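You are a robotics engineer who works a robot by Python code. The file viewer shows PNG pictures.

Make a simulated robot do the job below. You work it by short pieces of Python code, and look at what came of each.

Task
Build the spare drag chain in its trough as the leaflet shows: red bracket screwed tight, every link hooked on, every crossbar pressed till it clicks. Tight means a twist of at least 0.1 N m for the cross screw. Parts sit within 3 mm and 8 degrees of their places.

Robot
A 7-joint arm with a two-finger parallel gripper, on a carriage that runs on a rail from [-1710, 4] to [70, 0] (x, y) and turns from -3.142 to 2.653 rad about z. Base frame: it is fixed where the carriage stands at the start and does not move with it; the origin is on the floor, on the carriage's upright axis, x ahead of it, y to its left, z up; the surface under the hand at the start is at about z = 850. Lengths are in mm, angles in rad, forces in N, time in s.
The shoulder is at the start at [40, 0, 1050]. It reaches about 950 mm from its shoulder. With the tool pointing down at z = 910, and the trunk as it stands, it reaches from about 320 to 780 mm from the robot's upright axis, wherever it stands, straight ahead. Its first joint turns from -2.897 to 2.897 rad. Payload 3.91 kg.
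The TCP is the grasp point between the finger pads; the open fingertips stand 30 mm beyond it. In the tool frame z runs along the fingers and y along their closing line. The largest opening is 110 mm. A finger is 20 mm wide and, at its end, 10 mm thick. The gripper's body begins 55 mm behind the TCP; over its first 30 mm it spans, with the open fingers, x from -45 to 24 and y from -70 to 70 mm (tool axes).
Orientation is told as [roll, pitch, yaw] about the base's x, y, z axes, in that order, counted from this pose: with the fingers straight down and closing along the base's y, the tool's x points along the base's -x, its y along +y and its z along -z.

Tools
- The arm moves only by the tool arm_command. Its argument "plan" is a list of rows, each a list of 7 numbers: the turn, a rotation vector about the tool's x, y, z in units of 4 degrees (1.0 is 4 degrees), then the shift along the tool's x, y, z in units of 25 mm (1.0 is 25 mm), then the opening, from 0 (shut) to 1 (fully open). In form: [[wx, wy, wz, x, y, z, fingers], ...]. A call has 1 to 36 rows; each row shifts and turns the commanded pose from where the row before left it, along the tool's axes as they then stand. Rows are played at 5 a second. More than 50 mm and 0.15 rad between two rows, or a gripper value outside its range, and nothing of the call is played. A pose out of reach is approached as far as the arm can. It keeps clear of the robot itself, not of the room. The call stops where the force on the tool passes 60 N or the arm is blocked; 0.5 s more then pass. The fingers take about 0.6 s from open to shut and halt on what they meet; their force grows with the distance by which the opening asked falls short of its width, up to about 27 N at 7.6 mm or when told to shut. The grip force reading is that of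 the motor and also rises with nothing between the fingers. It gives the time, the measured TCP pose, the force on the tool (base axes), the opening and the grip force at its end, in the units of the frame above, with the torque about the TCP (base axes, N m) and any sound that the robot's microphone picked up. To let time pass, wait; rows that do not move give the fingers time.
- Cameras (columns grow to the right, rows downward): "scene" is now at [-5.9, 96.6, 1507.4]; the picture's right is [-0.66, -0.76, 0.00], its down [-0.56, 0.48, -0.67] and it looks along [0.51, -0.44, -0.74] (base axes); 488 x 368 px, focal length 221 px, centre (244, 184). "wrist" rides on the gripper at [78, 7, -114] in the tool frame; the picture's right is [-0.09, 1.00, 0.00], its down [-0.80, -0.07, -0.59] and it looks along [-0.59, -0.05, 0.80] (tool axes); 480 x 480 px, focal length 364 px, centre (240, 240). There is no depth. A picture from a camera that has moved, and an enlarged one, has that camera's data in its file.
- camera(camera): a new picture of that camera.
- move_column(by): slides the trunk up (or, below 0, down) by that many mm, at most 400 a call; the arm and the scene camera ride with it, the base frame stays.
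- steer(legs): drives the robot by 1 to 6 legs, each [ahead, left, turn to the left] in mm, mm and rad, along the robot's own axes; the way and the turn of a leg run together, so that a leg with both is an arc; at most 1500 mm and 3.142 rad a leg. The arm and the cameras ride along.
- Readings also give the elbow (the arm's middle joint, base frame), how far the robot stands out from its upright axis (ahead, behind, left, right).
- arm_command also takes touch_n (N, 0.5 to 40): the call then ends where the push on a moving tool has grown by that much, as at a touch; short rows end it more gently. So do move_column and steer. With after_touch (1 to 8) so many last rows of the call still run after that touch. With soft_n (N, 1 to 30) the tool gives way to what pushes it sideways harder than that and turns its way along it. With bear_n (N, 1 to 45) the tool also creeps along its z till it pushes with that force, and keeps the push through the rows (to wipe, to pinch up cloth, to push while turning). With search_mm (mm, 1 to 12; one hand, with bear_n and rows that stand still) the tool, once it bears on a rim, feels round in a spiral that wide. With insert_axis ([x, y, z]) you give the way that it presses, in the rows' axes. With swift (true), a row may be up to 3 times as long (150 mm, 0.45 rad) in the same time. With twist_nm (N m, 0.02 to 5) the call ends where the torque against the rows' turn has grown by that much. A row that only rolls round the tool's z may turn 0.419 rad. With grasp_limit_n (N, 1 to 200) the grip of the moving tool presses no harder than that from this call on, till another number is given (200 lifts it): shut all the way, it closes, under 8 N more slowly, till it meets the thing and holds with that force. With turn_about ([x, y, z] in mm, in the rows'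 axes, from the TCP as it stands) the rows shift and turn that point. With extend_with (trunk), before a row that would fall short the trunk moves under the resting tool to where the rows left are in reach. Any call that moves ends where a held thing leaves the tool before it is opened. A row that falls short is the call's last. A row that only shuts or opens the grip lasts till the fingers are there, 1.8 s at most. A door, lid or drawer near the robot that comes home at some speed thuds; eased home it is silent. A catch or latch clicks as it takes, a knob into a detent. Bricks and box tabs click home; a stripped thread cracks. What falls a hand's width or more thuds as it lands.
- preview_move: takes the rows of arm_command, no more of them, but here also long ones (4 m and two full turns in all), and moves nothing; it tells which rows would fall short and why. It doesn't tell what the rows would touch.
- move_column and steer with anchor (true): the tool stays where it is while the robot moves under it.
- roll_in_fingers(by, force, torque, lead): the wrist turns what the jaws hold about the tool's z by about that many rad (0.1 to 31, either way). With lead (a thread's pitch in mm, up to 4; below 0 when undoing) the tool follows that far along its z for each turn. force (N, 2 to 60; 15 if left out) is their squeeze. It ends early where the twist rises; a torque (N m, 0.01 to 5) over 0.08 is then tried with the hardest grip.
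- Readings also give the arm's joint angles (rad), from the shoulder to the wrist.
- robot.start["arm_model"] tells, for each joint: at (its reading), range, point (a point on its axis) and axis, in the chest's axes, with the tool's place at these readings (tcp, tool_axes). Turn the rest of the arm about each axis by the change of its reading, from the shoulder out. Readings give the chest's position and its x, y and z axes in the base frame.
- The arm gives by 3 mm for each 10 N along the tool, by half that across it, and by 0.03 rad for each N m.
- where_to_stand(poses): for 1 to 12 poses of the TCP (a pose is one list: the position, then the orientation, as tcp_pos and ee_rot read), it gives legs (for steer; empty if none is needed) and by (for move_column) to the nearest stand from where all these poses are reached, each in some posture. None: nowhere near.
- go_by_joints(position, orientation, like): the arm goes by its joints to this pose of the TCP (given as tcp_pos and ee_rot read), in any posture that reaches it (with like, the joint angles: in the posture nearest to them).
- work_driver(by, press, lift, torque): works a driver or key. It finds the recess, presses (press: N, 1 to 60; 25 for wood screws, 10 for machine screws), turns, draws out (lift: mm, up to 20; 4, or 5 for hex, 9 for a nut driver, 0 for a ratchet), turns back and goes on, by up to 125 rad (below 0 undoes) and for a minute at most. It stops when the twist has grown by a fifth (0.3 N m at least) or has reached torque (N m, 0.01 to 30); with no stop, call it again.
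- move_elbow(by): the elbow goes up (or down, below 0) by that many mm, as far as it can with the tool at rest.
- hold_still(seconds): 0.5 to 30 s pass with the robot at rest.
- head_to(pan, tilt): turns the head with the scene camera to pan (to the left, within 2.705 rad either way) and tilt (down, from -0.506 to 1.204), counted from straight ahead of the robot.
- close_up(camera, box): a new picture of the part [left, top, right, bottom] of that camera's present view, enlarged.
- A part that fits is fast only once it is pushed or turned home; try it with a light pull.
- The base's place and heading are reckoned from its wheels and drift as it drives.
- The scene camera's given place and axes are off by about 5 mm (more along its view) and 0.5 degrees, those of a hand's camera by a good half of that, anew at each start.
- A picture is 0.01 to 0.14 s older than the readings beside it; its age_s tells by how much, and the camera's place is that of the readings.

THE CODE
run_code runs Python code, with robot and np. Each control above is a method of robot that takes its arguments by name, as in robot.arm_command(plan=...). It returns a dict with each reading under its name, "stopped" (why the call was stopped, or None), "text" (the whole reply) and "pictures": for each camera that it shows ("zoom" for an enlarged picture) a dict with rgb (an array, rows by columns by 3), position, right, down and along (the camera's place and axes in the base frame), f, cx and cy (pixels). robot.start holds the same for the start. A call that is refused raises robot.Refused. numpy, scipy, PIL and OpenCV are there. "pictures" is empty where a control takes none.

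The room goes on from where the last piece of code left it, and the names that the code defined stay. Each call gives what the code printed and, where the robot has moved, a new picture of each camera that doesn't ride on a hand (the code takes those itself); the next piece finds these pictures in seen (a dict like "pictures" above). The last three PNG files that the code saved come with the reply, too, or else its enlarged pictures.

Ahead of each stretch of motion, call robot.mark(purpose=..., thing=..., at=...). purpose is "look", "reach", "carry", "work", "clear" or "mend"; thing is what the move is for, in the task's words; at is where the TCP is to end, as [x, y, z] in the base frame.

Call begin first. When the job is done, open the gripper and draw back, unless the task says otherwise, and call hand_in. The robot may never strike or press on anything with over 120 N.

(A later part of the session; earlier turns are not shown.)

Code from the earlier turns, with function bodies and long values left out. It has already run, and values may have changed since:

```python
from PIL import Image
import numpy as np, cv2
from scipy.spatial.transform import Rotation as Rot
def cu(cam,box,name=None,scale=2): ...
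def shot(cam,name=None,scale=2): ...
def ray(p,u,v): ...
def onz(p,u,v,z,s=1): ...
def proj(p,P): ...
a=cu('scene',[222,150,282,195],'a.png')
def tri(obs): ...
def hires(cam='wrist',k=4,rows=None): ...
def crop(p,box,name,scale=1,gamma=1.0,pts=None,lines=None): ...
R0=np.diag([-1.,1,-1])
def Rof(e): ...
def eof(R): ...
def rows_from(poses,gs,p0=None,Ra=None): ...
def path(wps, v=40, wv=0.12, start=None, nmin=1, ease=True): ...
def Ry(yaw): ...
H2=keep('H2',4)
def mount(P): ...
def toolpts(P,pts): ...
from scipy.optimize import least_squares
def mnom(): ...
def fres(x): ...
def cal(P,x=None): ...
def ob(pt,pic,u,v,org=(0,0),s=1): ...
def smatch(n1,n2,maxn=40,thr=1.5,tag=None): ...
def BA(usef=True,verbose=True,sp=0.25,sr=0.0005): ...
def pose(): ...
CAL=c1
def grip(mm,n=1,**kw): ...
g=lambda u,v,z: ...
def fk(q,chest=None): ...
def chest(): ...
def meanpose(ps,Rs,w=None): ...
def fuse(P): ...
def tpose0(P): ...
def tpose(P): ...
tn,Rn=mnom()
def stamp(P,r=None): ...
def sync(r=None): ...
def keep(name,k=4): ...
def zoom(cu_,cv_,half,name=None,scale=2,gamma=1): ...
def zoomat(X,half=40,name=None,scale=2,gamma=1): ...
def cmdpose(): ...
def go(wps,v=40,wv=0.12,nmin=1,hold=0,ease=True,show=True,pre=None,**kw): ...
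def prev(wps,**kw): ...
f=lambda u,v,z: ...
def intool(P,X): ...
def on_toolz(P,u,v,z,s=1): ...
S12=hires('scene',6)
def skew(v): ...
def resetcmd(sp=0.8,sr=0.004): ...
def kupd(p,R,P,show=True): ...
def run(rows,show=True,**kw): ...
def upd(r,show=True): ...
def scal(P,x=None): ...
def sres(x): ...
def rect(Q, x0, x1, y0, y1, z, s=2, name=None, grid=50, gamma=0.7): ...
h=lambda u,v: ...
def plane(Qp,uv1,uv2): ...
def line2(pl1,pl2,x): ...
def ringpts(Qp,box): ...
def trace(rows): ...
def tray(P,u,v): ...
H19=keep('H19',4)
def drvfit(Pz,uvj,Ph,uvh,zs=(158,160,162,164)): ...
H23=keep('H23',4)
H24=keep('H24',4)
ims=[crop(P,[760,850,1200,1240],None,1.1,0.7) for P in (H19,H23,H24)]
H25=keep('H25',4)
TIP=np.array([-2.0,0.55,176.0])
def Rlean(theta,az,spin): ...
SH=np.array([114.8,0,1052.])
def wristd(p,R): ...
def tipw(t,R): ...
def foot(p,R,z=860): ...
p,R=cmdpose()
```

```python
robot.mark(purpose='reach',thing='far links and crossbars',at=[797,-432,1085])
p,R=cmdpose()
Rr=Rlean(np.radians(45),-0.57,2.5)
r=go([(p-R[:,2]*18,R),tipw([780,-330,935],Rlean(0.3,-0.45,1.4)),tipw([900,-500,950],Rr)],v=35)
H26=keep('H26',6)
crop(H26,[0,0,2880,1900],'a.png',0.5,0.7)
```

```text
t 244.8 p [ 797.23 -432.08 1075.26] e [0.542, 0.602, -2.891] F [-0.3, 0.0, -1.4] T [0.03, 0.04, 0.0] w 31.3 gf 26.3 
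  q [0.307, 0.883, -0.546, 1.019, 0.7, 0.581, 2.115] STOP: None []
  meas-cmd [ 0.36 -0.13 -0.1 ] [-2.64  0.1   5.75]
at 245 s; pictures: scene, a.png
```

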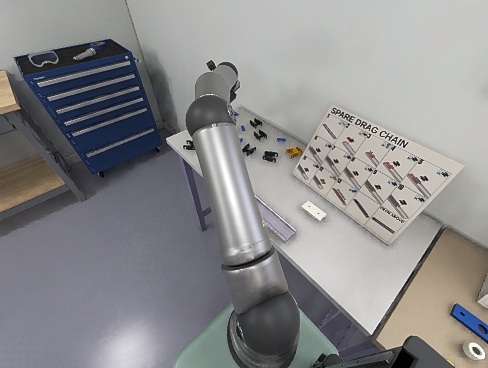

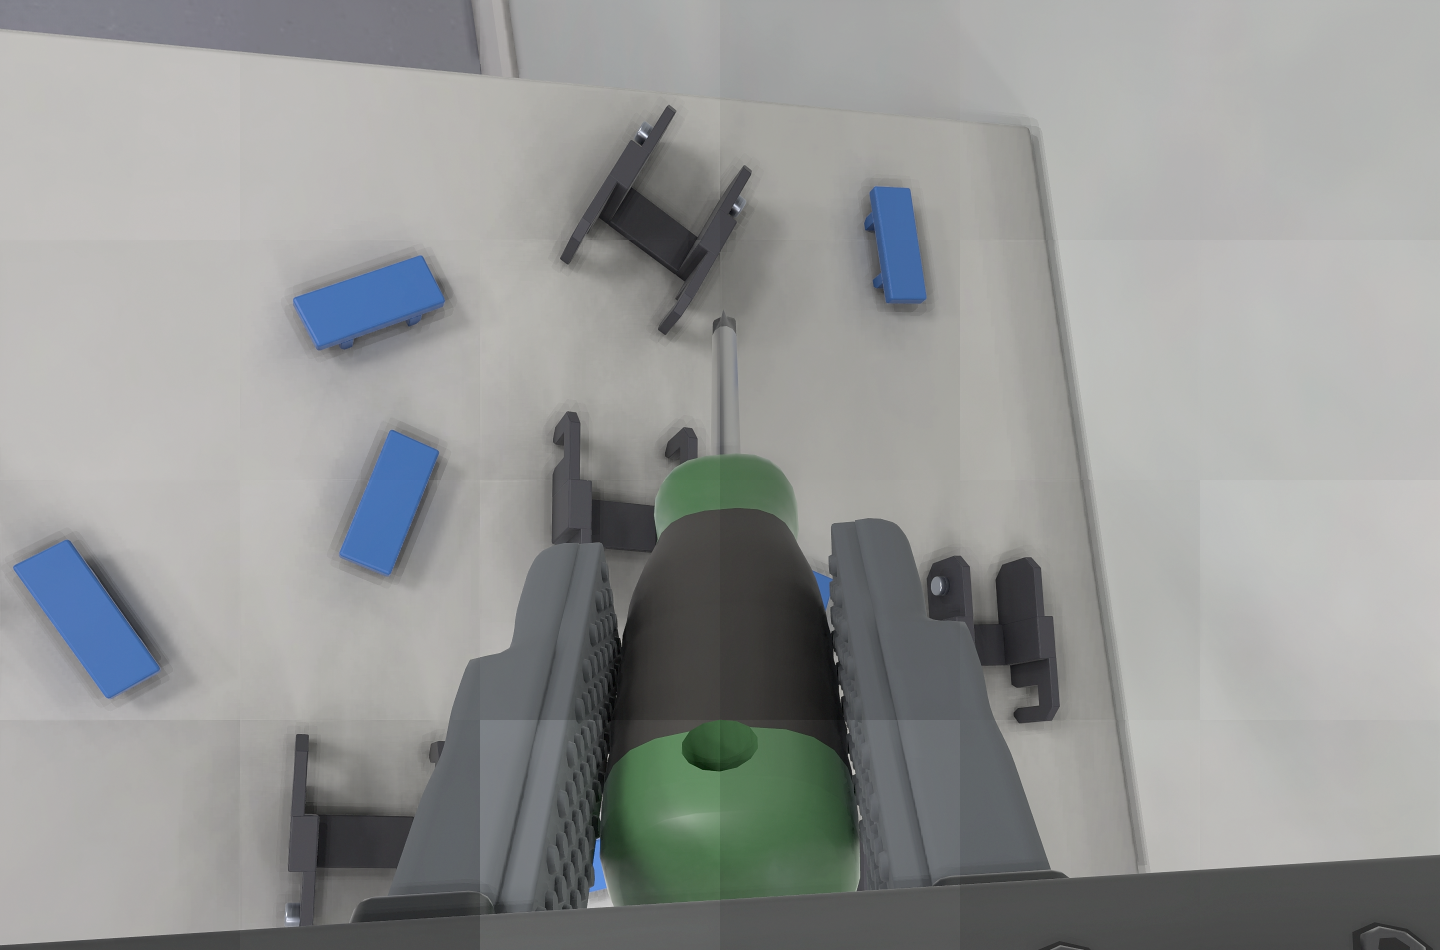

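```python
Q=cal(H26); QS=scal(S12)
# bar B2 corners in both cameras
for a_,b_ in [((294,298),(341,236)),((423,256),(397,194)),((444,298),(418,201)),((318,347),(362,241))]:
    pass
def rectR(Q,c,ang,hx,hy,z,s=8,name=None,gamma=0.6,grid=5):
    u=np.array([np.cos(ang),np.sin(ang),0]);v=np.array([-u[1],u[0],0])
    return rectP(Q,np.r_[c[:2],z],u,v,hx,hy,s,name,gamma,grid)
def rectP(Q,o,u,v,hx,hy,s=8,name=None,gamma=0.6,grid=5):
    xs=-hx+(np.arange(int(2*hx*s))+.5)/s; ys=hy-(np.arange(int(2*hy*s))+.5)/s
    Xg,Yg=np.meshgrid(xs,ys); uv=proj(Q,o+Xg[...,None]*u+Yg[...,None]*v)-.5
    im=cv2.remap(Q['rgb'],uv[...,0].astype(np.float32),uv[...,1].astype(np.float32),cv2.INTER_CUBIC)
    im=(255*(im/255.)**gamma).astype(np.uint8)
    if grid:
        for x in range(-int(hx//grid*grid),int(hx)+1,grid):
            for y in range(-int(hy//grid*grid),int(hy)+1,grid):
                cv2.circle(im,(int((x+hx)*s),int((hy-y)*s)),2 if (x==0 or y==0) else 1,(255,0,0),-1)
    if name: Image.fromarray(im).save(name)
    return im
for z in (860,862,864): print(z,[onz(Q,u*2,v*2,z) for u,v in [(294,298),(423,256),(444,298),(318,347)]])
for z in (860,862,864): print(z,[onz(QS,1020+u/1.7,520+v/1.7,z) for u,v in [(341,235),(397,194),(418,200),(362,241)]])
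i1=rectR(Q,[955,-518],np.radians(147),45,30,875.3,10)
i2=rectR(Q,[768,-393],np.radians(-5),45,30,875.3,10)
Image.fromarray(np.vstack([i1,i2])).save('a.png')
crop(H26,[1820,1080,2160,1480],'b.png',3,0.5)
```

```text
860 [array([ 942.1 , -401.66,  860.  ]), array([ 956.28, -441.71,  860.  ]), array([ 942.93, -446.41,  860.  ]), array([ 927.13, -406.54,  860.  ])]
862 [array([ 941.24, -401.52,  862.  ]), array([ 955.34, -441.35,  862.  ]), array([ 942.06, -446.02,  862.  ]), array([ 926.36, -406.38,  862.  ])]
864 [array([ 940.39, -401.39,  864.  ]), array([ 954.4 , -440.98,  864.  ]), array([ 941.2 , -445.63,  864.  ]), array([ 925.59, -406.22,  864.  ])]
860 [array([ 941.57, -400.7 ,  860.  ]), array([ 956.49, -443.03,  860.  ]), array([ 944.97, -447.29,  860.  ]), array([ 930.37, -405.01,  860.  ])]
862 [array([ 938.32, -398.86,  862.  ]), array([ 953.19, -441.03,  862.  ]), array([ 941.71, -445.28,  862.  ]), array([ 927.17, -403.16,  862.  ])]
864 [array([ 935.08, -397.02,  864.  ]), array([ 949.89, -439.04,  864.  ]), array([ 938.45, -443.26,  864.  ]), array([ 923.96, -401.3 ,  864.  ])]
at 245 s; pictures: a.png, b.png
```

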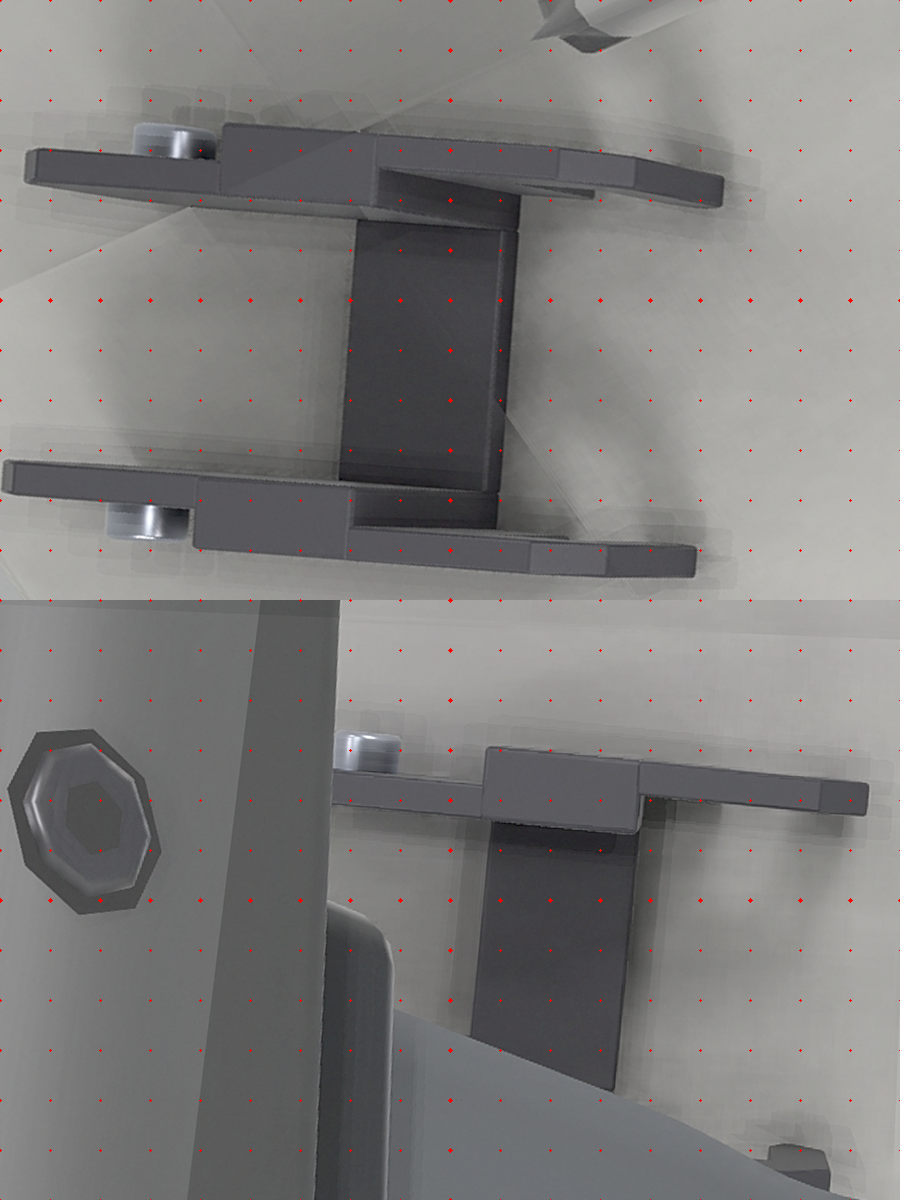

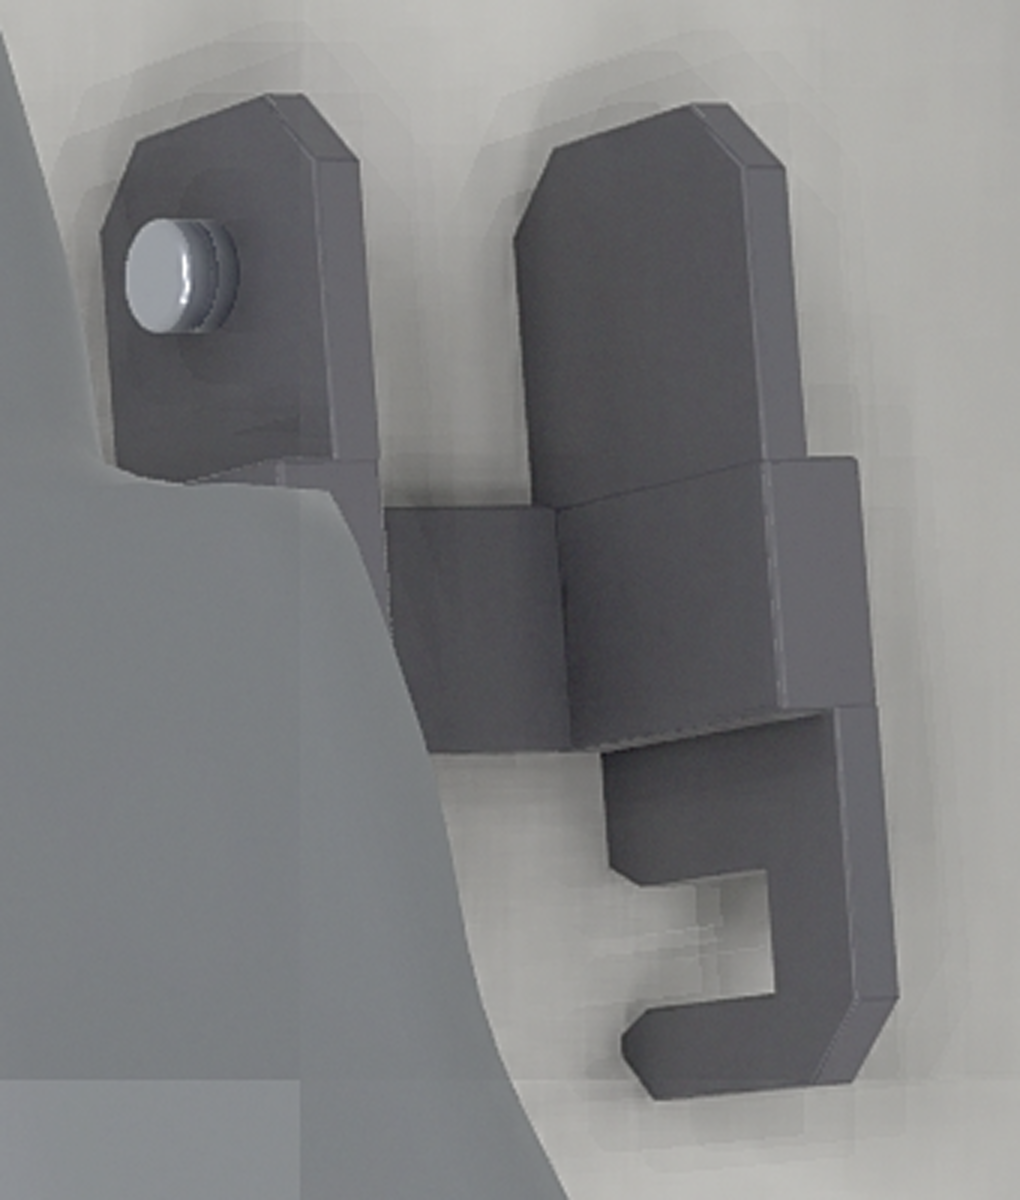

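```python
zt=874.6
cs=np.array([onz(Q,1820+u/3,1080+v/3,zt) for u,v in [(766,461),(859,456),(877,707),(779,707),(741,167),(898,997),(376,460),(315,161)]]);print(cs)
uu=(cs[5]-cs[1]);uu/=np.linalg.norm(uu); u2=cs[3]-cs[4];u2/=np.linalg.norm(u2); uu=(uu+u2)/np.linalg.norm(uu+u2)
vv=np.array([-uu[1],uu[0],0]); cb=cs[:4].mean(0); print(np.degrees(np.arctan2(uu[1],uu[0])),[((c_-cb)@uu,(c_-cb)@vv) for c_ in cs])
sg=np.sign((cs[1]-cs[0])@vv)
c4=cb-sg*vv*17.7; print(c4)
ims=[rectP(Q,c4+sg*vv*y_+[0,0,-11.5],uu,np.array([0,0,1.]),35,16,14,gamma=0.45) for y_ in (18.1,14.2,-21.0)]
Image.fromarray(np.vstack(ims)).save('a.png')
```

```text
[[ 819.98 -645.6   874.6 ]
 [ 819.64 -652.73  874.6 ]
 [ 803.95 -651.27  874.6 ]
 [ 804.75 -643.85  874.6 ]
 [ 838.33 -646.99  874.6 ]
 [ 785.9  -649.62  874.6 ]
 [ 822.71 -616.93  874.6 ]
 [ 841.07 -615.71  874.6 ]]
174.69349699338932 [(np.float64(-7.613605612089991), np.float64(-3.4813255837563375)), (np.float64(-7.926230751378703), np.float64(3.648303077556336)), (np.float64(7.823629802646681), np.float64(3.6509304056523777)), (np.float64(7.716206560821682), np.float64(-3.817907899452521)), (np.float64(-26.005255396496622), np.float64(-3.7967940191370295)), (np.float64(25.951881116534402), np.float64(3.6695150404362167)), (np.float64(-7.681105540485014), np.float64(-32.27920098343248)), (np.float64(-25.844772140816104), np.float64(-35.19758605778889))]
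[ 813.72 -630.74  874.6 ]
at 245 s; pictures: a.png
```

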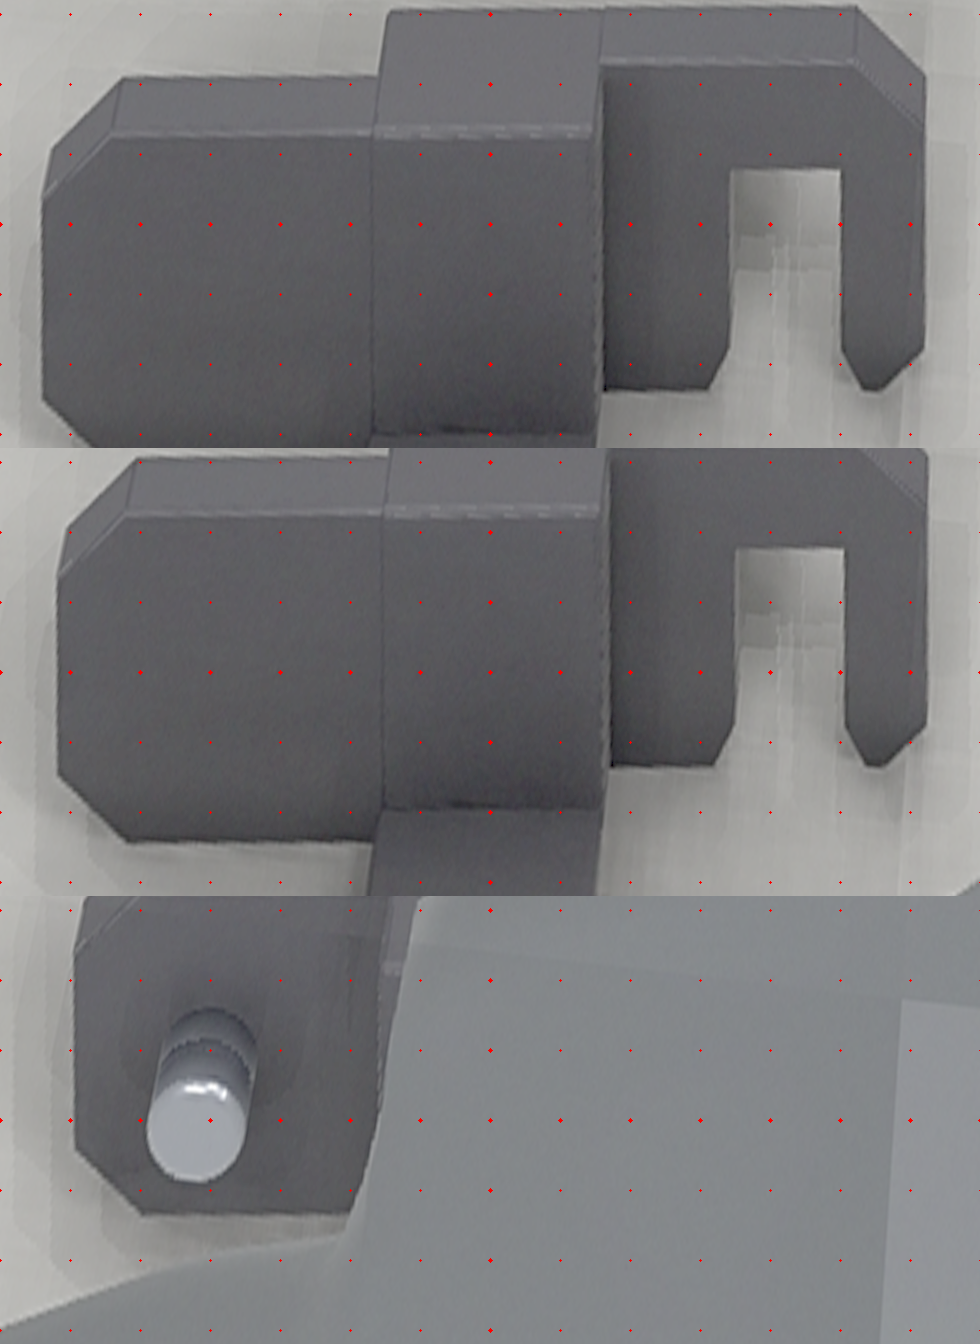

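```python
from scipy.spatial import ConvexHull
from scipy.ndimage import map_coordinates
def prism(prof,y0,y1): return np.array([[x,y,z] for y in (y0,y1) for x,z in prof],float)
def boxp(x0,x1,y0,y1,z0,z1): return prism([(x0,z0),(x1,z0),(x1,z1),(x0,z1)],y0,y1)
class Model:
    def __init__(s,parts,step=1.0,noedge=()):
        s.parts=parts;s.planes=[];P=[];T=[];N1=[];N2=[];own=[]
        for k,V in enumerate(parts):
            h=ConvexHull(V);eq=np.unique(np.round(h.equations,5),axis=0);s.planes.append(eq)
            if k in noedge: continue
            on=np.abs(V@eq[:,:3].T+eq[:,3])<2e-3
            for i in range(len(eq)):
                for j in range(i+1,len(eq)):
                    v=V[on[:,i]&on[:,j]]
                    if len(v)==2 and eq[i,:3]@eq[j,:3]<0.9:
                        L=np.linalg.norm(v[1]-v[0]);n=int((L-1)/step)
                        for t in (np.arange(n)+.5)/max(n,1):
                            P.append(v[0]+(v[1]-v[0])*(0.5+t*(L-1))/L);T.append((v[1]-v[0])/L);N1.append(eq[i,:3]);N2.append(eq[j,:3]);own.append(k)
        P,T,N1,N2,own=map(np.array,(P,T,N1,N2,own)); keep_=np.ones(len(P),bool)
        for k,eq in enumerate(s.planes): keep_&=~(((P@eq[:,:3].T+eq[:,3]).max(1)<0.02)&(own!=k))
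        s.P,s.T,s.N1,s.N2=P[keep_],T[keep_],N1[keep_],N2[keep_]
    def blocks(s,o,X,eps=0.03,grow=0):
        D=X-o;hit=np.zeros(len(X),bool)
        for eq in s.planes:
            den=D@eq[:,:3].T;num=-(o@eq[:,:3].T+eq[:,3]+eps-grow)
            with np.errstate(divide='ignore',invalid='ignore'): t=num/den
            tin=np.where(den<0,t,-np.inf).max(1);tout=np.where(den>0,t,np.inf).min(1)
            hit|=(tin<tout)&(tin<1-1e-4)&(tout>0)
        return hit
HL=23.3
def cheeks(pin=True,hook=True):
    out=[]
    for sg in (1,-1):
        out.append(boxp(-7.7,7.7,sg*14.2,sg*21.3,0,HL))
        if pin:
            out.append(prism([(-7.7,0),(-26.1,0),(-31,4.9),(-31,HL-4.9),(-26.1,HL),(-7.7,HL)],sg*14.2,sg*17.4))
        if hook:
            out.append(prism([(7.7,0),(15.5,0),(17.1,3),(17.1,HL),(7.7,HL)],sg*18.1,sg*21.3))
            out.append(boxp(17.1,25.1,sg*18.1,sg*21.3,15.8,HL))
            out.append(prism([(25.1,3),(26.7,0),(28,0),(31,3),(31,HL-4.9),(26.1,HL),(25.1,HL)],sg*18.1,sg*21.3))
    out.append(boxp(-7.7,7.7,-14.2,14.2,0,2.3))
    pins=[prism([(-21+3.5*np.cos(t),HL/2+3.5*np.sin(t)) for t in np.arange(12)*np.pi/6],sg*17.4,sg*21) for sg in (1,-1)] if pin else []
    return out,pins
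o_,p_=cheeks(); LINK=Model(o_+p_,noedge=(len(o_),len(o_)+1))
o_,p_=cheeks(hook=False); o_.append(boxp(7.7,59.6,-21.3,21.3,0,4)); RED=Model(o_+p_,noedge=(len(o_),len(o_)+1))
o_,p_=cheeks(pin=False); o_.append(boxp(-42,-7.7,-21.3,21.3,0,4)); YEL=Model(o_,noedge=(len(o_)-1,))
# bar: x along the chain, y across; origin on the underside of the tabs
BAR=Model([boxp(-7.15,7.15,-21.3,21.3,6.8,10)]+[boxp(-4.5,4.5,sg*10.5,sg*14,0,6.8) for sg in (1,-1)],step=0.6,noedge=(1,2))
def fingers(w,drv=False):
    ps=[]
    for sg in (1,-1):
        ps.append(np.array([[x,sg*(w/2+y),z] for x in (-10.5,10.5) for y,z in [(0.2,30.3),(9,30.3),(13,10),(0.2,10)]]))
        ps.append(np.array([[x,sg*(w/2+y),z] for x in (-11.5,11.5) for y,z in [(0.2,10),(17,10),(22,-55),(0.2,-55)]]))
    ps.append(boxp(-45,25,-75,75,-100,-53))
    if drv:
        circ=lambda c,r,z:[[c+r*np.cos(t),0.3+r*np.sin(t),z] for t in np.arange(8)*np.pi/4]
        ps.append(np.array(circ(-10,19,-28)+circ(-6,19,78)));ps.append(np.array(circ(-6,4.2,78)+circ(-2,4.2,178)))
    m=Model.__new__(Model);m.planes=[ConvexHull(V).equations for V in ps];return m
def T2(x,y,z,yaw): return np.array([x,y,z],float),Rot.from_euler('z',yaw).as_matrix()
def visible(M,T,Qp,occ=()):
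    t,R=T;o=R.T@(Qp['position']-t);v=o-M.P
    f1=(v*M.N1).sum(1)/np.linalg.norm(v,axis=1);f2=(v*M.N2).sum(1)/np.linalg.norm(v,axis=1)
    ok=(np.maximum(f1,f2)>0.03)&~M.blocks(o,M.P); X=M.P@R.T+t
    for Mo,(to,Ro),gr in occ: ok&=~Mo.blocks(Ro.T@(Qp['position']-to),(X-to)@Ro,grow=gr)
    sil=np.minimum(f1,f2)<0
    return ok,sil
def handocc(P,drv=False): return [(fingers(P['w'],drv),tpose(P),0.6)]
def featim(Qp):
    if 'L' not in Qp:
        Qp['L']=np.stack([cv2.GaussianBlur(np.log(Qp['rgb'][...,c_].astype(np.float32)+12),(0,0),0.8) for c_ in range(3)])
    return Qp['L']
def fit(M,T,Qp,occ=(),dof=(0,1,5),rng_mm=(4,2,1,0.6,0.4),prior=None,crease=0.0,ret=False):
    t,R=T;L=featim(Qp);H_,W_=L.shape[1:]
    for rg in rng_mm:
        ok,sil=visible(M,(t,R),Qp,occ)
        if crease==0: ok&=sil
        Pm=M.P[ok];X=Pm@R.T+t;uv=proj(Qp,X);tg=proj(Qp,X+M.T[ok]@R.T*0.2)-uv
        ppm=Qp['f']/np.mean((X-Qp['position'])@Qp['along'])
        ln=np.linalg.norm(tg,axis=1);g_=(ln>0.2*ppm*0.25)&(uv[:,0]>3)&(uv[:,0]<W_-3)&(uv[:,1]>3)&(uv[:,1]<H_-3)
        Pm,uv,tg,w0=Pm[g_],uv[g_],tg[g_]/ln[g_,None],np.where(sil[ok][g_],1,crease)
        nr=np.c_[-tg[:,1],tg[:,0]]; N=max(rg*ppm,1.6); ss=np.arange(-N-0.5,N+0.75,0.5)
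        pr=0
        for k in (-1,0,1):
            S=uv[:,None]+ss[None,:,None]*nr[:,None]+k*tg[:,None]-0.5
            pr=pr+np.stack([map_coordinates(L[c_],[S[...,1],S[...,0]],order=1,mode='nearest') for c_ in range(3)],-1)/3
        G=np.linalg.norm(pr[:,2:]-pr[:,:-2],axis=-1); sc=ss[1:-1]
        k=np.argmax(G*np.exp(-0.5*(sc/N/0.9)**2),1).clip(1,len(sc)-2);ii=np.arange(len(k))
        a0,a1,a2=G[ii,k-1],G[ii,k],G[ii,k+1];den=a0-2*a1+a2
        off=sc[k]+np.where(den<0,0.5*(a0-a2)/np.where(den<0,den,-1),0).clip(-1,1)*0.5
        wt=w0*np.clip(a1/0.15,0,1)*(a1>0.03); tgt=uv+off[:,None]*nr
        def up(x):
            d=np.zeros(6);d[list(dof)]=x;return t+d[:3],Rot.from_rotvec(d[3:]).as_matrix()@R
        def res(x):
            t1,R1=up(x);e=((proj(Qp,Pm@R1.T+t1)-tgt)*nr).sum(1)/ppm*wt
            if prior is not None:
                dd_=np.r_[t1-T[0],Rot.from_matrix(R1@T[1].T).as_rotvec()];e=np.r_[e,dd_/np.array(prior)*0.3]
            return e
        s=least_squares(res,np.zeros(len(dof)),loss='cauchy',f_scale=max(rg/4,0.15),x_scale=[1 if d_<3 else .04 for d_ in dof]);t,R=up(s.x)
    e=s.fun[:len(wt)][wt>0.3]/wt[wt>0.3]
    return (t,R),dict(n=len(e),inl=round(float(np.mean(abs(e)<max(0.35,1/ppm))),2),med=round(float(np.median(abs(e))),2))
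def yawof(T): return np.arctan2(T[1][1,0],T[1][0,0])
def overlay(Qp,items,box=None,name=None,scale=1,gamma=0.6,margin=25):
    pts=[]
    for M,T,occ in items:
        ok,_=visible(M,T,Qp,occ);pts.append(proj(Qp,M.P[ok]@T[1].T+T[0]))
    al=np.vstack(pts)
    if box is None: box=[*(al.min(0)-margin),*(al.max(0)+margin)]
    im=crop(Qp,box,None,scale,gamma);x0,y0=round(box[0]),round(box[1])
    for pp,col in zip(pts,[(0,255,0),(255,255,0),(255,0,255)]*9):
        for u,v in pp: cv2.circle(im,(int(((u-x0)*scale-.5)*16),int(((v-y0)*scale-.5)*16)),14,col,-1,cv2.LINE_AA,4)
    if name: Image.fromarray(im).save(name)
    return im
ZT=851.3
INIT=dict(L1=(872,-262,25),L6=(773,-396,-7),L7=(668,-450,-88),L8=(568,-493,-150),L3=(866,-489,-8),L2=(968,-523,143),L5=(715,-570,170),L4=(813.7,-630.7,174.7),Y=(522,-582,95),
  B8=(586,-327,-42),B5=(846,-332,-65),B3=(875,-417,60),B2=(941,-424,20),B6=(753,-464,2),B4=(823,-548,62),B1=(962,-613,90),B7=(624,-626,-48))
def modelof(n): return BAR if n[0]=='B' else (YEL if n[0]=='Y' else LINK)
PART={}
QS=scal(S12)
for n,(x,y,a_) in INIT.items():
    best=None
    for dx,dy,da in [(0,0,0),(4,-3,0),(-4,3,0),(3,4,0),(-3,-4,0),(0,0,7),(0,0,-7)]:
        T,inf=fit(modelof(n),T2(x+dx,y+dy,ZT,np.radians(a_+da)),QS,rng_mm=(6,4,3,2,1.5,1.2))
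        if best is None or inf['inl']*inf['n']>best[1]['inl']*best[1]['n']: best=(T,inf)
    PART[n]=best[0];print(n,best[0][0][:2],np.degrees(yawof(best[0])).round(1),best[1])
overlay(QS,[(modelof(n),T,()) for n,T in PART.items()],name='a.png',scale=1.9)
```

```text
L1 [ 875.64 -267.95] 35.6 {'n': 337, 'inl': 0.98, 'med': 0.14}
L6 [ 776.94 -399.71] -10.6 {'n': 372, 'inl': 0.94, 'med': 0.09}
L7 [ 670.77 -452.07] -79.4 {'n': 359, 'inl': 0.97, 'med': 0.11}
L8 [ 571.3  -494.38] -149.9 {'n': 330, 'inl': 0.98, 'med': 0.14}
L3 [ 869.55 -493.92] -9.0 {'n': 368, 'inl': 0.94, 'med': 0.12}
L2 [ 972.47 -523.45] 142.7 {'n': 302, 'inl': 0.95, 'med': 0.13}
L5 [ 720.69 -572.37] 170.8 {'n': 368, 'inl': 0.98, 'med': 0.08}
L4 [ 814.35 -630.49] 174.6 {'n': 365, 'inl': 0.99, 'med': 0.1}
Y [ 523.23 -596.86] 78.6 {'n': 260, 'inl': 0.97, 'med': 0.19}
B8 [ 578.64 -321.03] -39.9 {'n': 146, 'inl': 0.88, 'med': 0.14}
B5 [ 850.78 -335.99] -64.6 {'n': 188, 'inl': 0.82, 'med': 0.16}
B3 [ 878.92 -420.3 ] 63.8 {'n': 188, 'inl': 0.78, 'med': 0.49}
B2 [ 942.94 -423.06] 19.7 {'n': 188, 'inl': 0.86, 'med': 0.32}
B6 [ 758.6  -467.86] 2.5 {'n': 188, 'inl': 0.71, 'med': 0.24}
B4 [ 827.29 -553.88] 64.5 {'n': 188, 'inl': 0.88, 'med': 0.33}
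B1 [ 967.75 -619.16] 90.0 {'n': 188, 'inl': 0.77, 'med': 0.36}
B7 [ 628.3  -630.74] -49.5 {'n': 179, 'inl': 0.82, 'med': 0.22}
at 245 s; pictures: a.png
```

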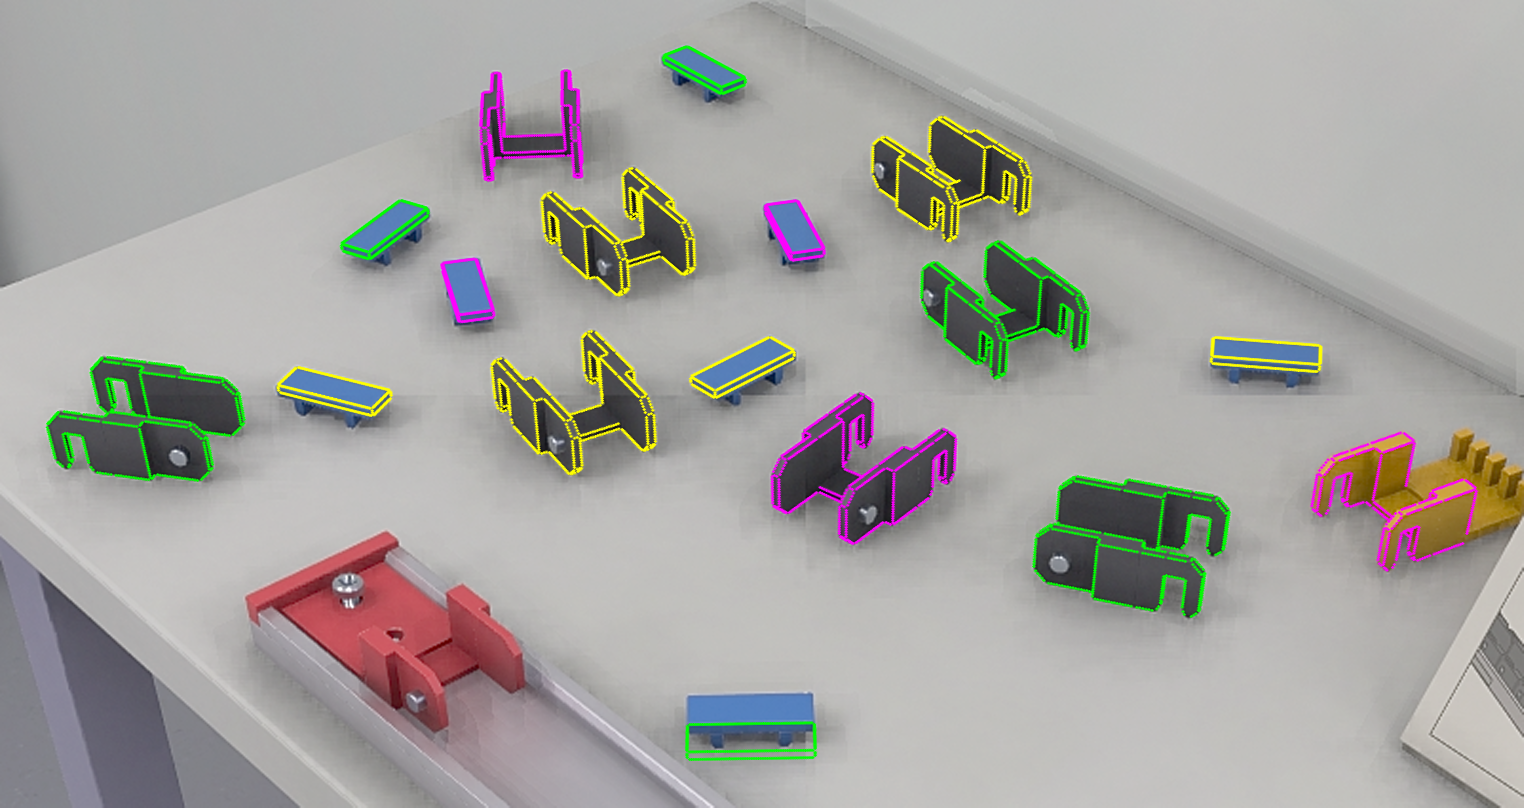

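```python
Q=cal(H26);occ=handocc(H26,True)
for n in ('L2','L4','L6','L3','B1','B2','B3','B5'):
    T,inf=fit(modelof(n),PART[n],Q,occ,rng_mm=(5,3,2,1,0.6));print(n,T[0][:2],np.degrees(yawof(T)).round(1),inf,T[0]-PART[n][0])
    T3,inf=fit(modelof(n),T,Q,occ,dof=(0,1,2,5),rng_mm=(0.6,0.4));print('    free z',T3[0],inf)
    PART[n]=T
im1=crop(H2,[1160,970,1420,1140],None,4,0.6);im2=crop(H26,[1690,350,1950,640],None,4,0.6)
Image.fromarray(np.vstack([im1,im2])).save('a.png')
im=crop(a,[0,70,110,135],None,9,0.7); Image.fromarray(im).save('b.png')
```

```text
L2 [ 971.26 -523.66] 142.8 {'n': 268, 'inl': 0.9, 'med': 0.11} [-1.22 -0.21  0.  ]
    free z [ 970.38 -522.92  853.26] {'n': 267, 'inl': 1.0, 'med': 0.08}
L4 [ 813.62 -630.74] 175.0 {'n': 106, 'inl': 1.0, 'med': 0.04} [-0.73 -0.25  0.  ]
    free z [ 813.54 -630.26  851.87] {'n': 106, 'inl': 1.0, 'med': 0.04}
L6 [ 776.61 -400.67] -10.4 {'n': 38, 'inl': 0.95, 'med': 0.05} [-0.33 -0.96  0.  ]
    free z [ 776.67 -400.61  853.66] {'n': 36, 'inl': 0.97, 'med': 0.03}
L3 [ 868.79 -494.54] -8.8 {'n': 110, 'inl': 1.0, 'med': 0.08} [-0.76 -0.62  0.  ]
    free z [ 869.07 -494.81  850.36] {'n': 110, 'inl': 0.99, 'med': 0.07}
B1 [ 966.41 -619.63] 90.3 {'n': 188, 'inl': 0.61, 'med': 0.23} [-1.34 -0.47  0.  ]
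    free z [ 965.26 -618.1   853.41] {'n': 187, 'inl': 0.93, 'med': 0.07}
B2 [ 942.14 -423.98] 20.1 {'n': 188, 'inl': 0.96, 'med': 0.03} [-0.8  -0.92  0.  ]
    free z [ 942.95 -424.14  849.37] {'n': 188, 'inl': 0.99, 'med': 0.04}
B3 [ 879.   -420.51] 61.8 {'n': 121, 'inl': 0.76, 'med': 0.03} [ 0.08 -0.22  0.  ]
    free z [ 880.08 -420.96  847.68] {'n': 113, 'inl': 1.0, 'med': 0.01}
B5 [ 850.   -335.42] -64.6 {'n': 113, 'inl': 1.0, 'med': 0.01} [-0.78  0.56  0.  ]
    free z [ 850.43 -335.04  848.82] {'n': 113, 'inl': 1.0, 'med': 0.01}
at 245 s; pictures: a.png, b.png
```

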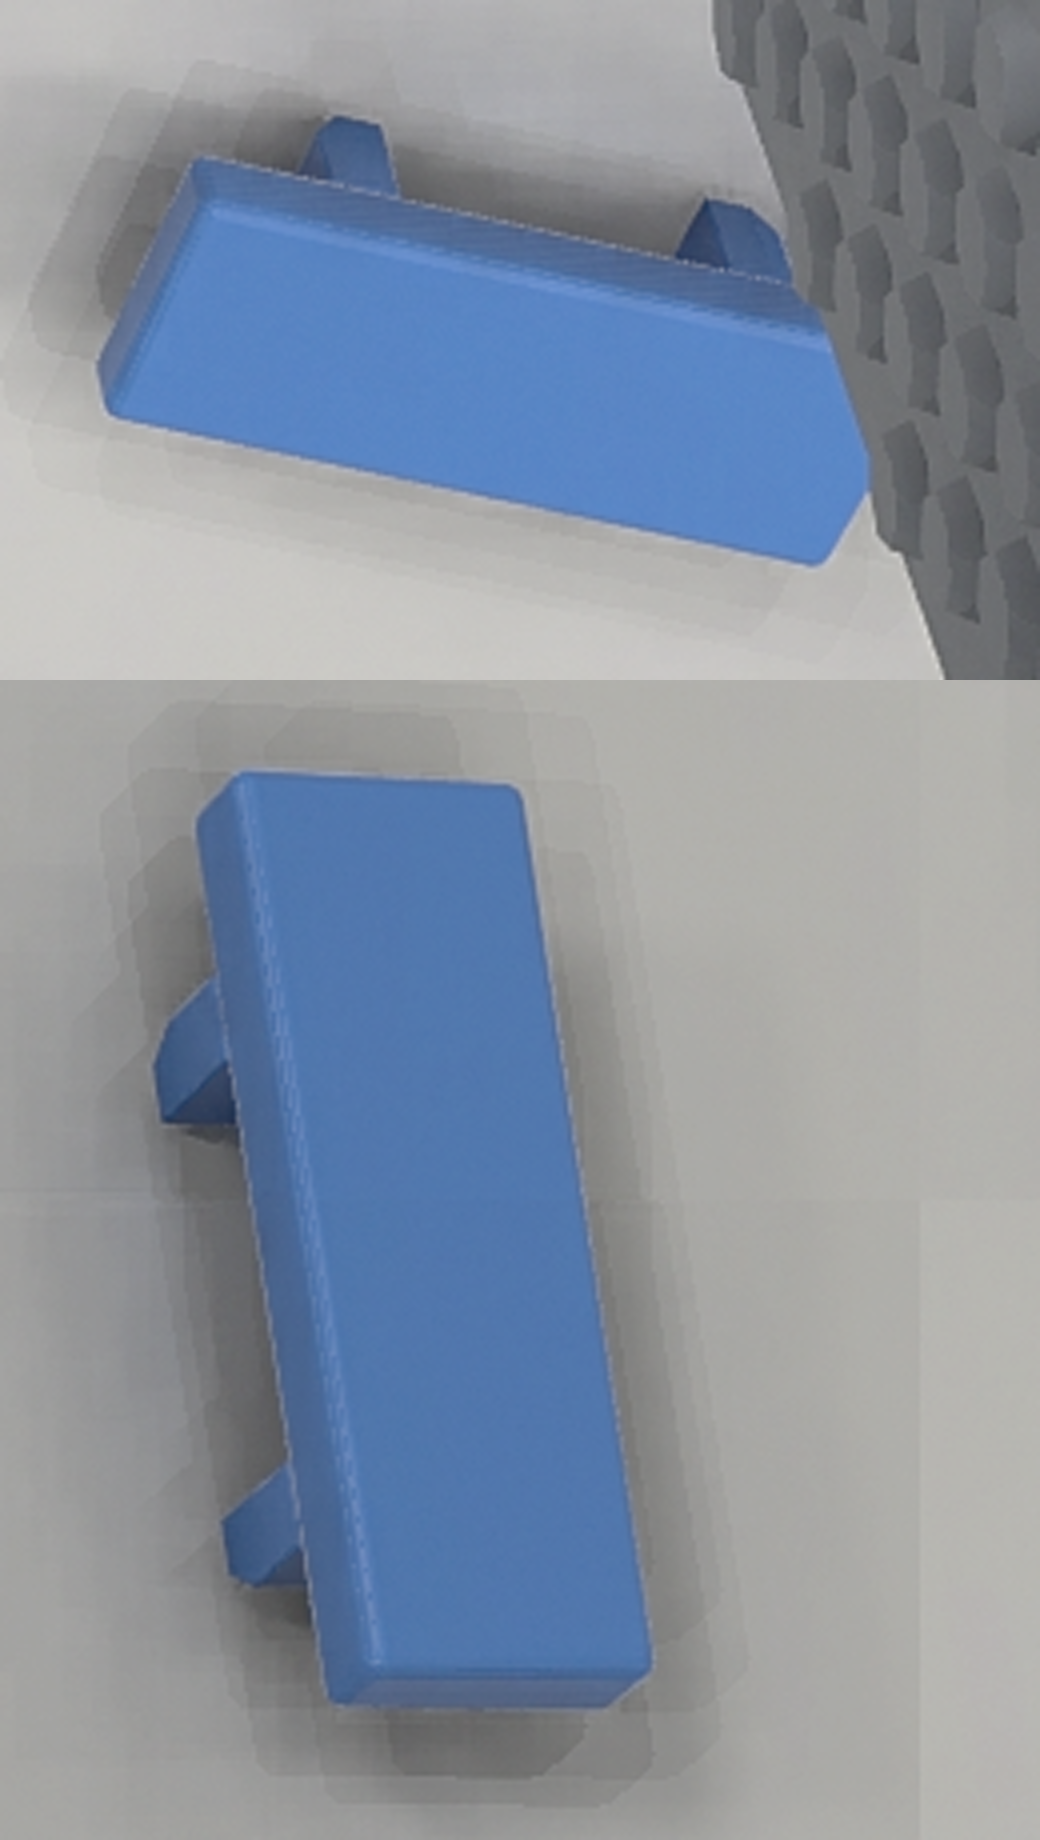

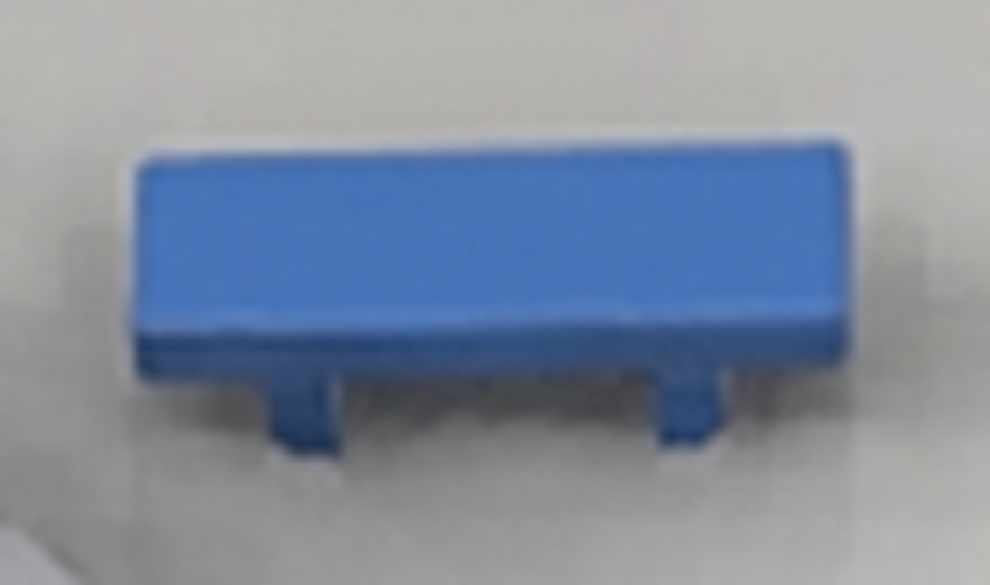

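```python
def barmodel(th=3.6,H=10.6,hw=7.15,step=0.6):
    tabs=[np.array([[x,sg*y,z] for x in (-hw+0.3,hw-0.3) for y,z in [(9.6,0),(12.2,0),(13.8,2.6),(13.8,H-th),(9.6,H-th)]]) for sg in (1,-1)]
    return Model([boxp(-hw,hw,-21.3,21.3,H-th,H)]+tabs,step=step)
BAR=barmodel()
PART['B8'],inf=fit(BAR,T2(586,-329,ZT,np.radians(-40)),QS,rng_mm=(4,3,2,1.2));print(PART['B8'][0],inf)
T,inf=fit(BAR,PART['B8'],cal(H2),handocc(H2),rng_mm=(3,2,1,0.6));print(T[0],np.degrees(yawof(T)),inf);PART['B8']=T
overlay(cal(H2),[(BAR,T,handocc(H2))],name='b.png',scale=4)
def need(c,az,x0,zc,dmax=736):
    for al in range(0,66):
        a_=np.radians(al);gain=(235*np.sin(a_)-10*np.cos(a_)-x0) if al>0 else 0
        w=np.r_[c[:2]-gain*np.array([np.cos(az),np.sin(az)]),ZT+zc+235*np.cos(a_)+10*np.sin(a_)]
        if np.linalg.norm(w-SH)<=dmax: return al
    return None
def report(P_):
    for n,T in P_.items():
        c_=T[0];rad=np.arctan2(c_[1],c_[0]-SH[0]);y_=yawof(T);D=np.linalg.norm(c_[:2]-SH[:2])
        if n[0]=='B':
            o=[(k,need(c_,y_+k*np.pi/2,0,2)) for k in range(4) if np.cos(y_+k*np.pi/2-rad)>0]
        else: o=[(k,need(c_,y_+k*np.pi/2,(6 if k==0 else -3),8.5)) for k in (0,2) if np.cos(y_+k*np.pi/2-rad)>0]
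        print(n,c_[:2].round(0),'yaw',np.degrees(y_).round(0),'rad',np.degrees(rad).round(0),'D',D.round(0),o)
report(PART)
def drawmap(P_,name='a.png',extra=(),s=2.2,x0=480,y1=-195):
    im=np.full((int(510*s),int(540*s),3),235,np.uint8);f=lambda X:np.c_[(X[:,0]-x0)*s,(y1-X[:,1])*s].astype(np.int32)
    for x in range(500,1020,50): cv2.line(im,(int((x-x0)*s),0),(int((x-x0)*s),9999),(200,200,200));cv2.putText(im,str(x),(int((x-x0)*s)+2,12),0,.45,(0,0,0))
    for y in range(-700,-195,50): cv2.line(im,(0,int((y1-y)*s)),(9999,int((y1-y)*s)),(200,200,200));cv2.putText(im,str(y),(2,int((y1-y)*s)-2),0,.45,(0,0,0))
    for D in (736,845,900): cv2.circle(im,(int((SH[0]-x0)*s),int(y1*s)),int(D*s),(0,170,0),1)
    cv2.polylines(im,[f(np.array([[400,-229],[741,-229],[741,-289.5],[400,-289.5]]))],False,(150,0,0),2);cv2.polylines(im,[f(np.array([[400,-209],[1000,-209],[1000,-678],[400,-678]]))],False,(90,90,90),1)
    for n,T in P_.items():
        for V in modelof(n).parts: cv2.fillConvexPoly(im,cv2.convexHull(f(V@T[1].T+T[0])),(40,80,220) if n[0]=='B' else ((220,160,0) if n[0]=='Y' else (40,40,40)))
        cv2.putText(im,n,tuple(int(v) for v in f(T[0][None])[0]+[-12,5]),0,.6,(255,0,0),2)
    for L in extra: cv2.polylines(im,[f(np.array(L,float))],False,(255,0,255),2)
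    Image.fromarray(im).save(name)
drawmap(PART)
```

```text
[ 590.16 -330.48  851.3 ] {'n': 209, 'inl': 0.65, 'med': 0.13}
[ 588.46 -329.88  851.3 ] -39.92640054651207 {'n': 126, 'inl': 0.72, 'med': 0.15}
L1 [ 876. -268.] yaw 36.0 rad -19.0 D 807.0 [(0, 41)]
L6 [ 777. -401.] yaw -10.0 rad -31.0 D 774.0 [(0, 15)]
L7 [ 671. -452.] yaw -79.0 rad -39.0 D 717.0 [(0, 0)]
L8 [ 571. -494.] yaw -150.0 rad -47.0 D 673.0 [(2, 0)]
L3 [ 869. -495.] yaw -9.0 rad -33.0 D 902.0 [(0, 59)]
L2 [ 971. -524.] yaw 143.0 rad -31.0 D 1004.0 [(2, None)]
L5 [ 721. -572.] yaw 171.0 rad -43.0 D 833.0 [(2, 33)]
L4 [ 814. -631.] yaw 175.0 rad -42.0 D 941.0 [(2, None)]
Y [ 523. -597.] yaw 79.0 rad -56.0 D 723.0 [(2, 0)]
B8 [ 588. -330.] yaw -40.0 rad -35.0 D 577.0 [(0, 0), (1, 0)]
B5 [ 850. -335.] yaw -65.0 rad -25.0 D 808.0 [(0, 28), (1, 34)]
B3 [ 879. -421.] yaw 62.0 rad -29.0 D 872.0 [(2, None), (3, 38)]
B2 [ 942. -424.] yaw 20.0 rad -27.0 D 930.0 [(0, None), (3, None)]
B6 [ 759. -468.] yaw 3.0 rad -36.0 D 796.0 [(0, 23), (3, 29)]
B4 [ 827. -554.] yaw 65.0 rad -38.0 D 902.0 [(2, None), (3, 50)]
B1 [ 966. -620.] yaw 90.0 rad -36.0 D 1053.0 [(2, None), (3, None)]
B7 [ 628. -631.] yaw -49.0 rad -51.0 D 813.0 [(0, 22), (3, None)]
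at 245 s; pictures: b.png, a.png
```

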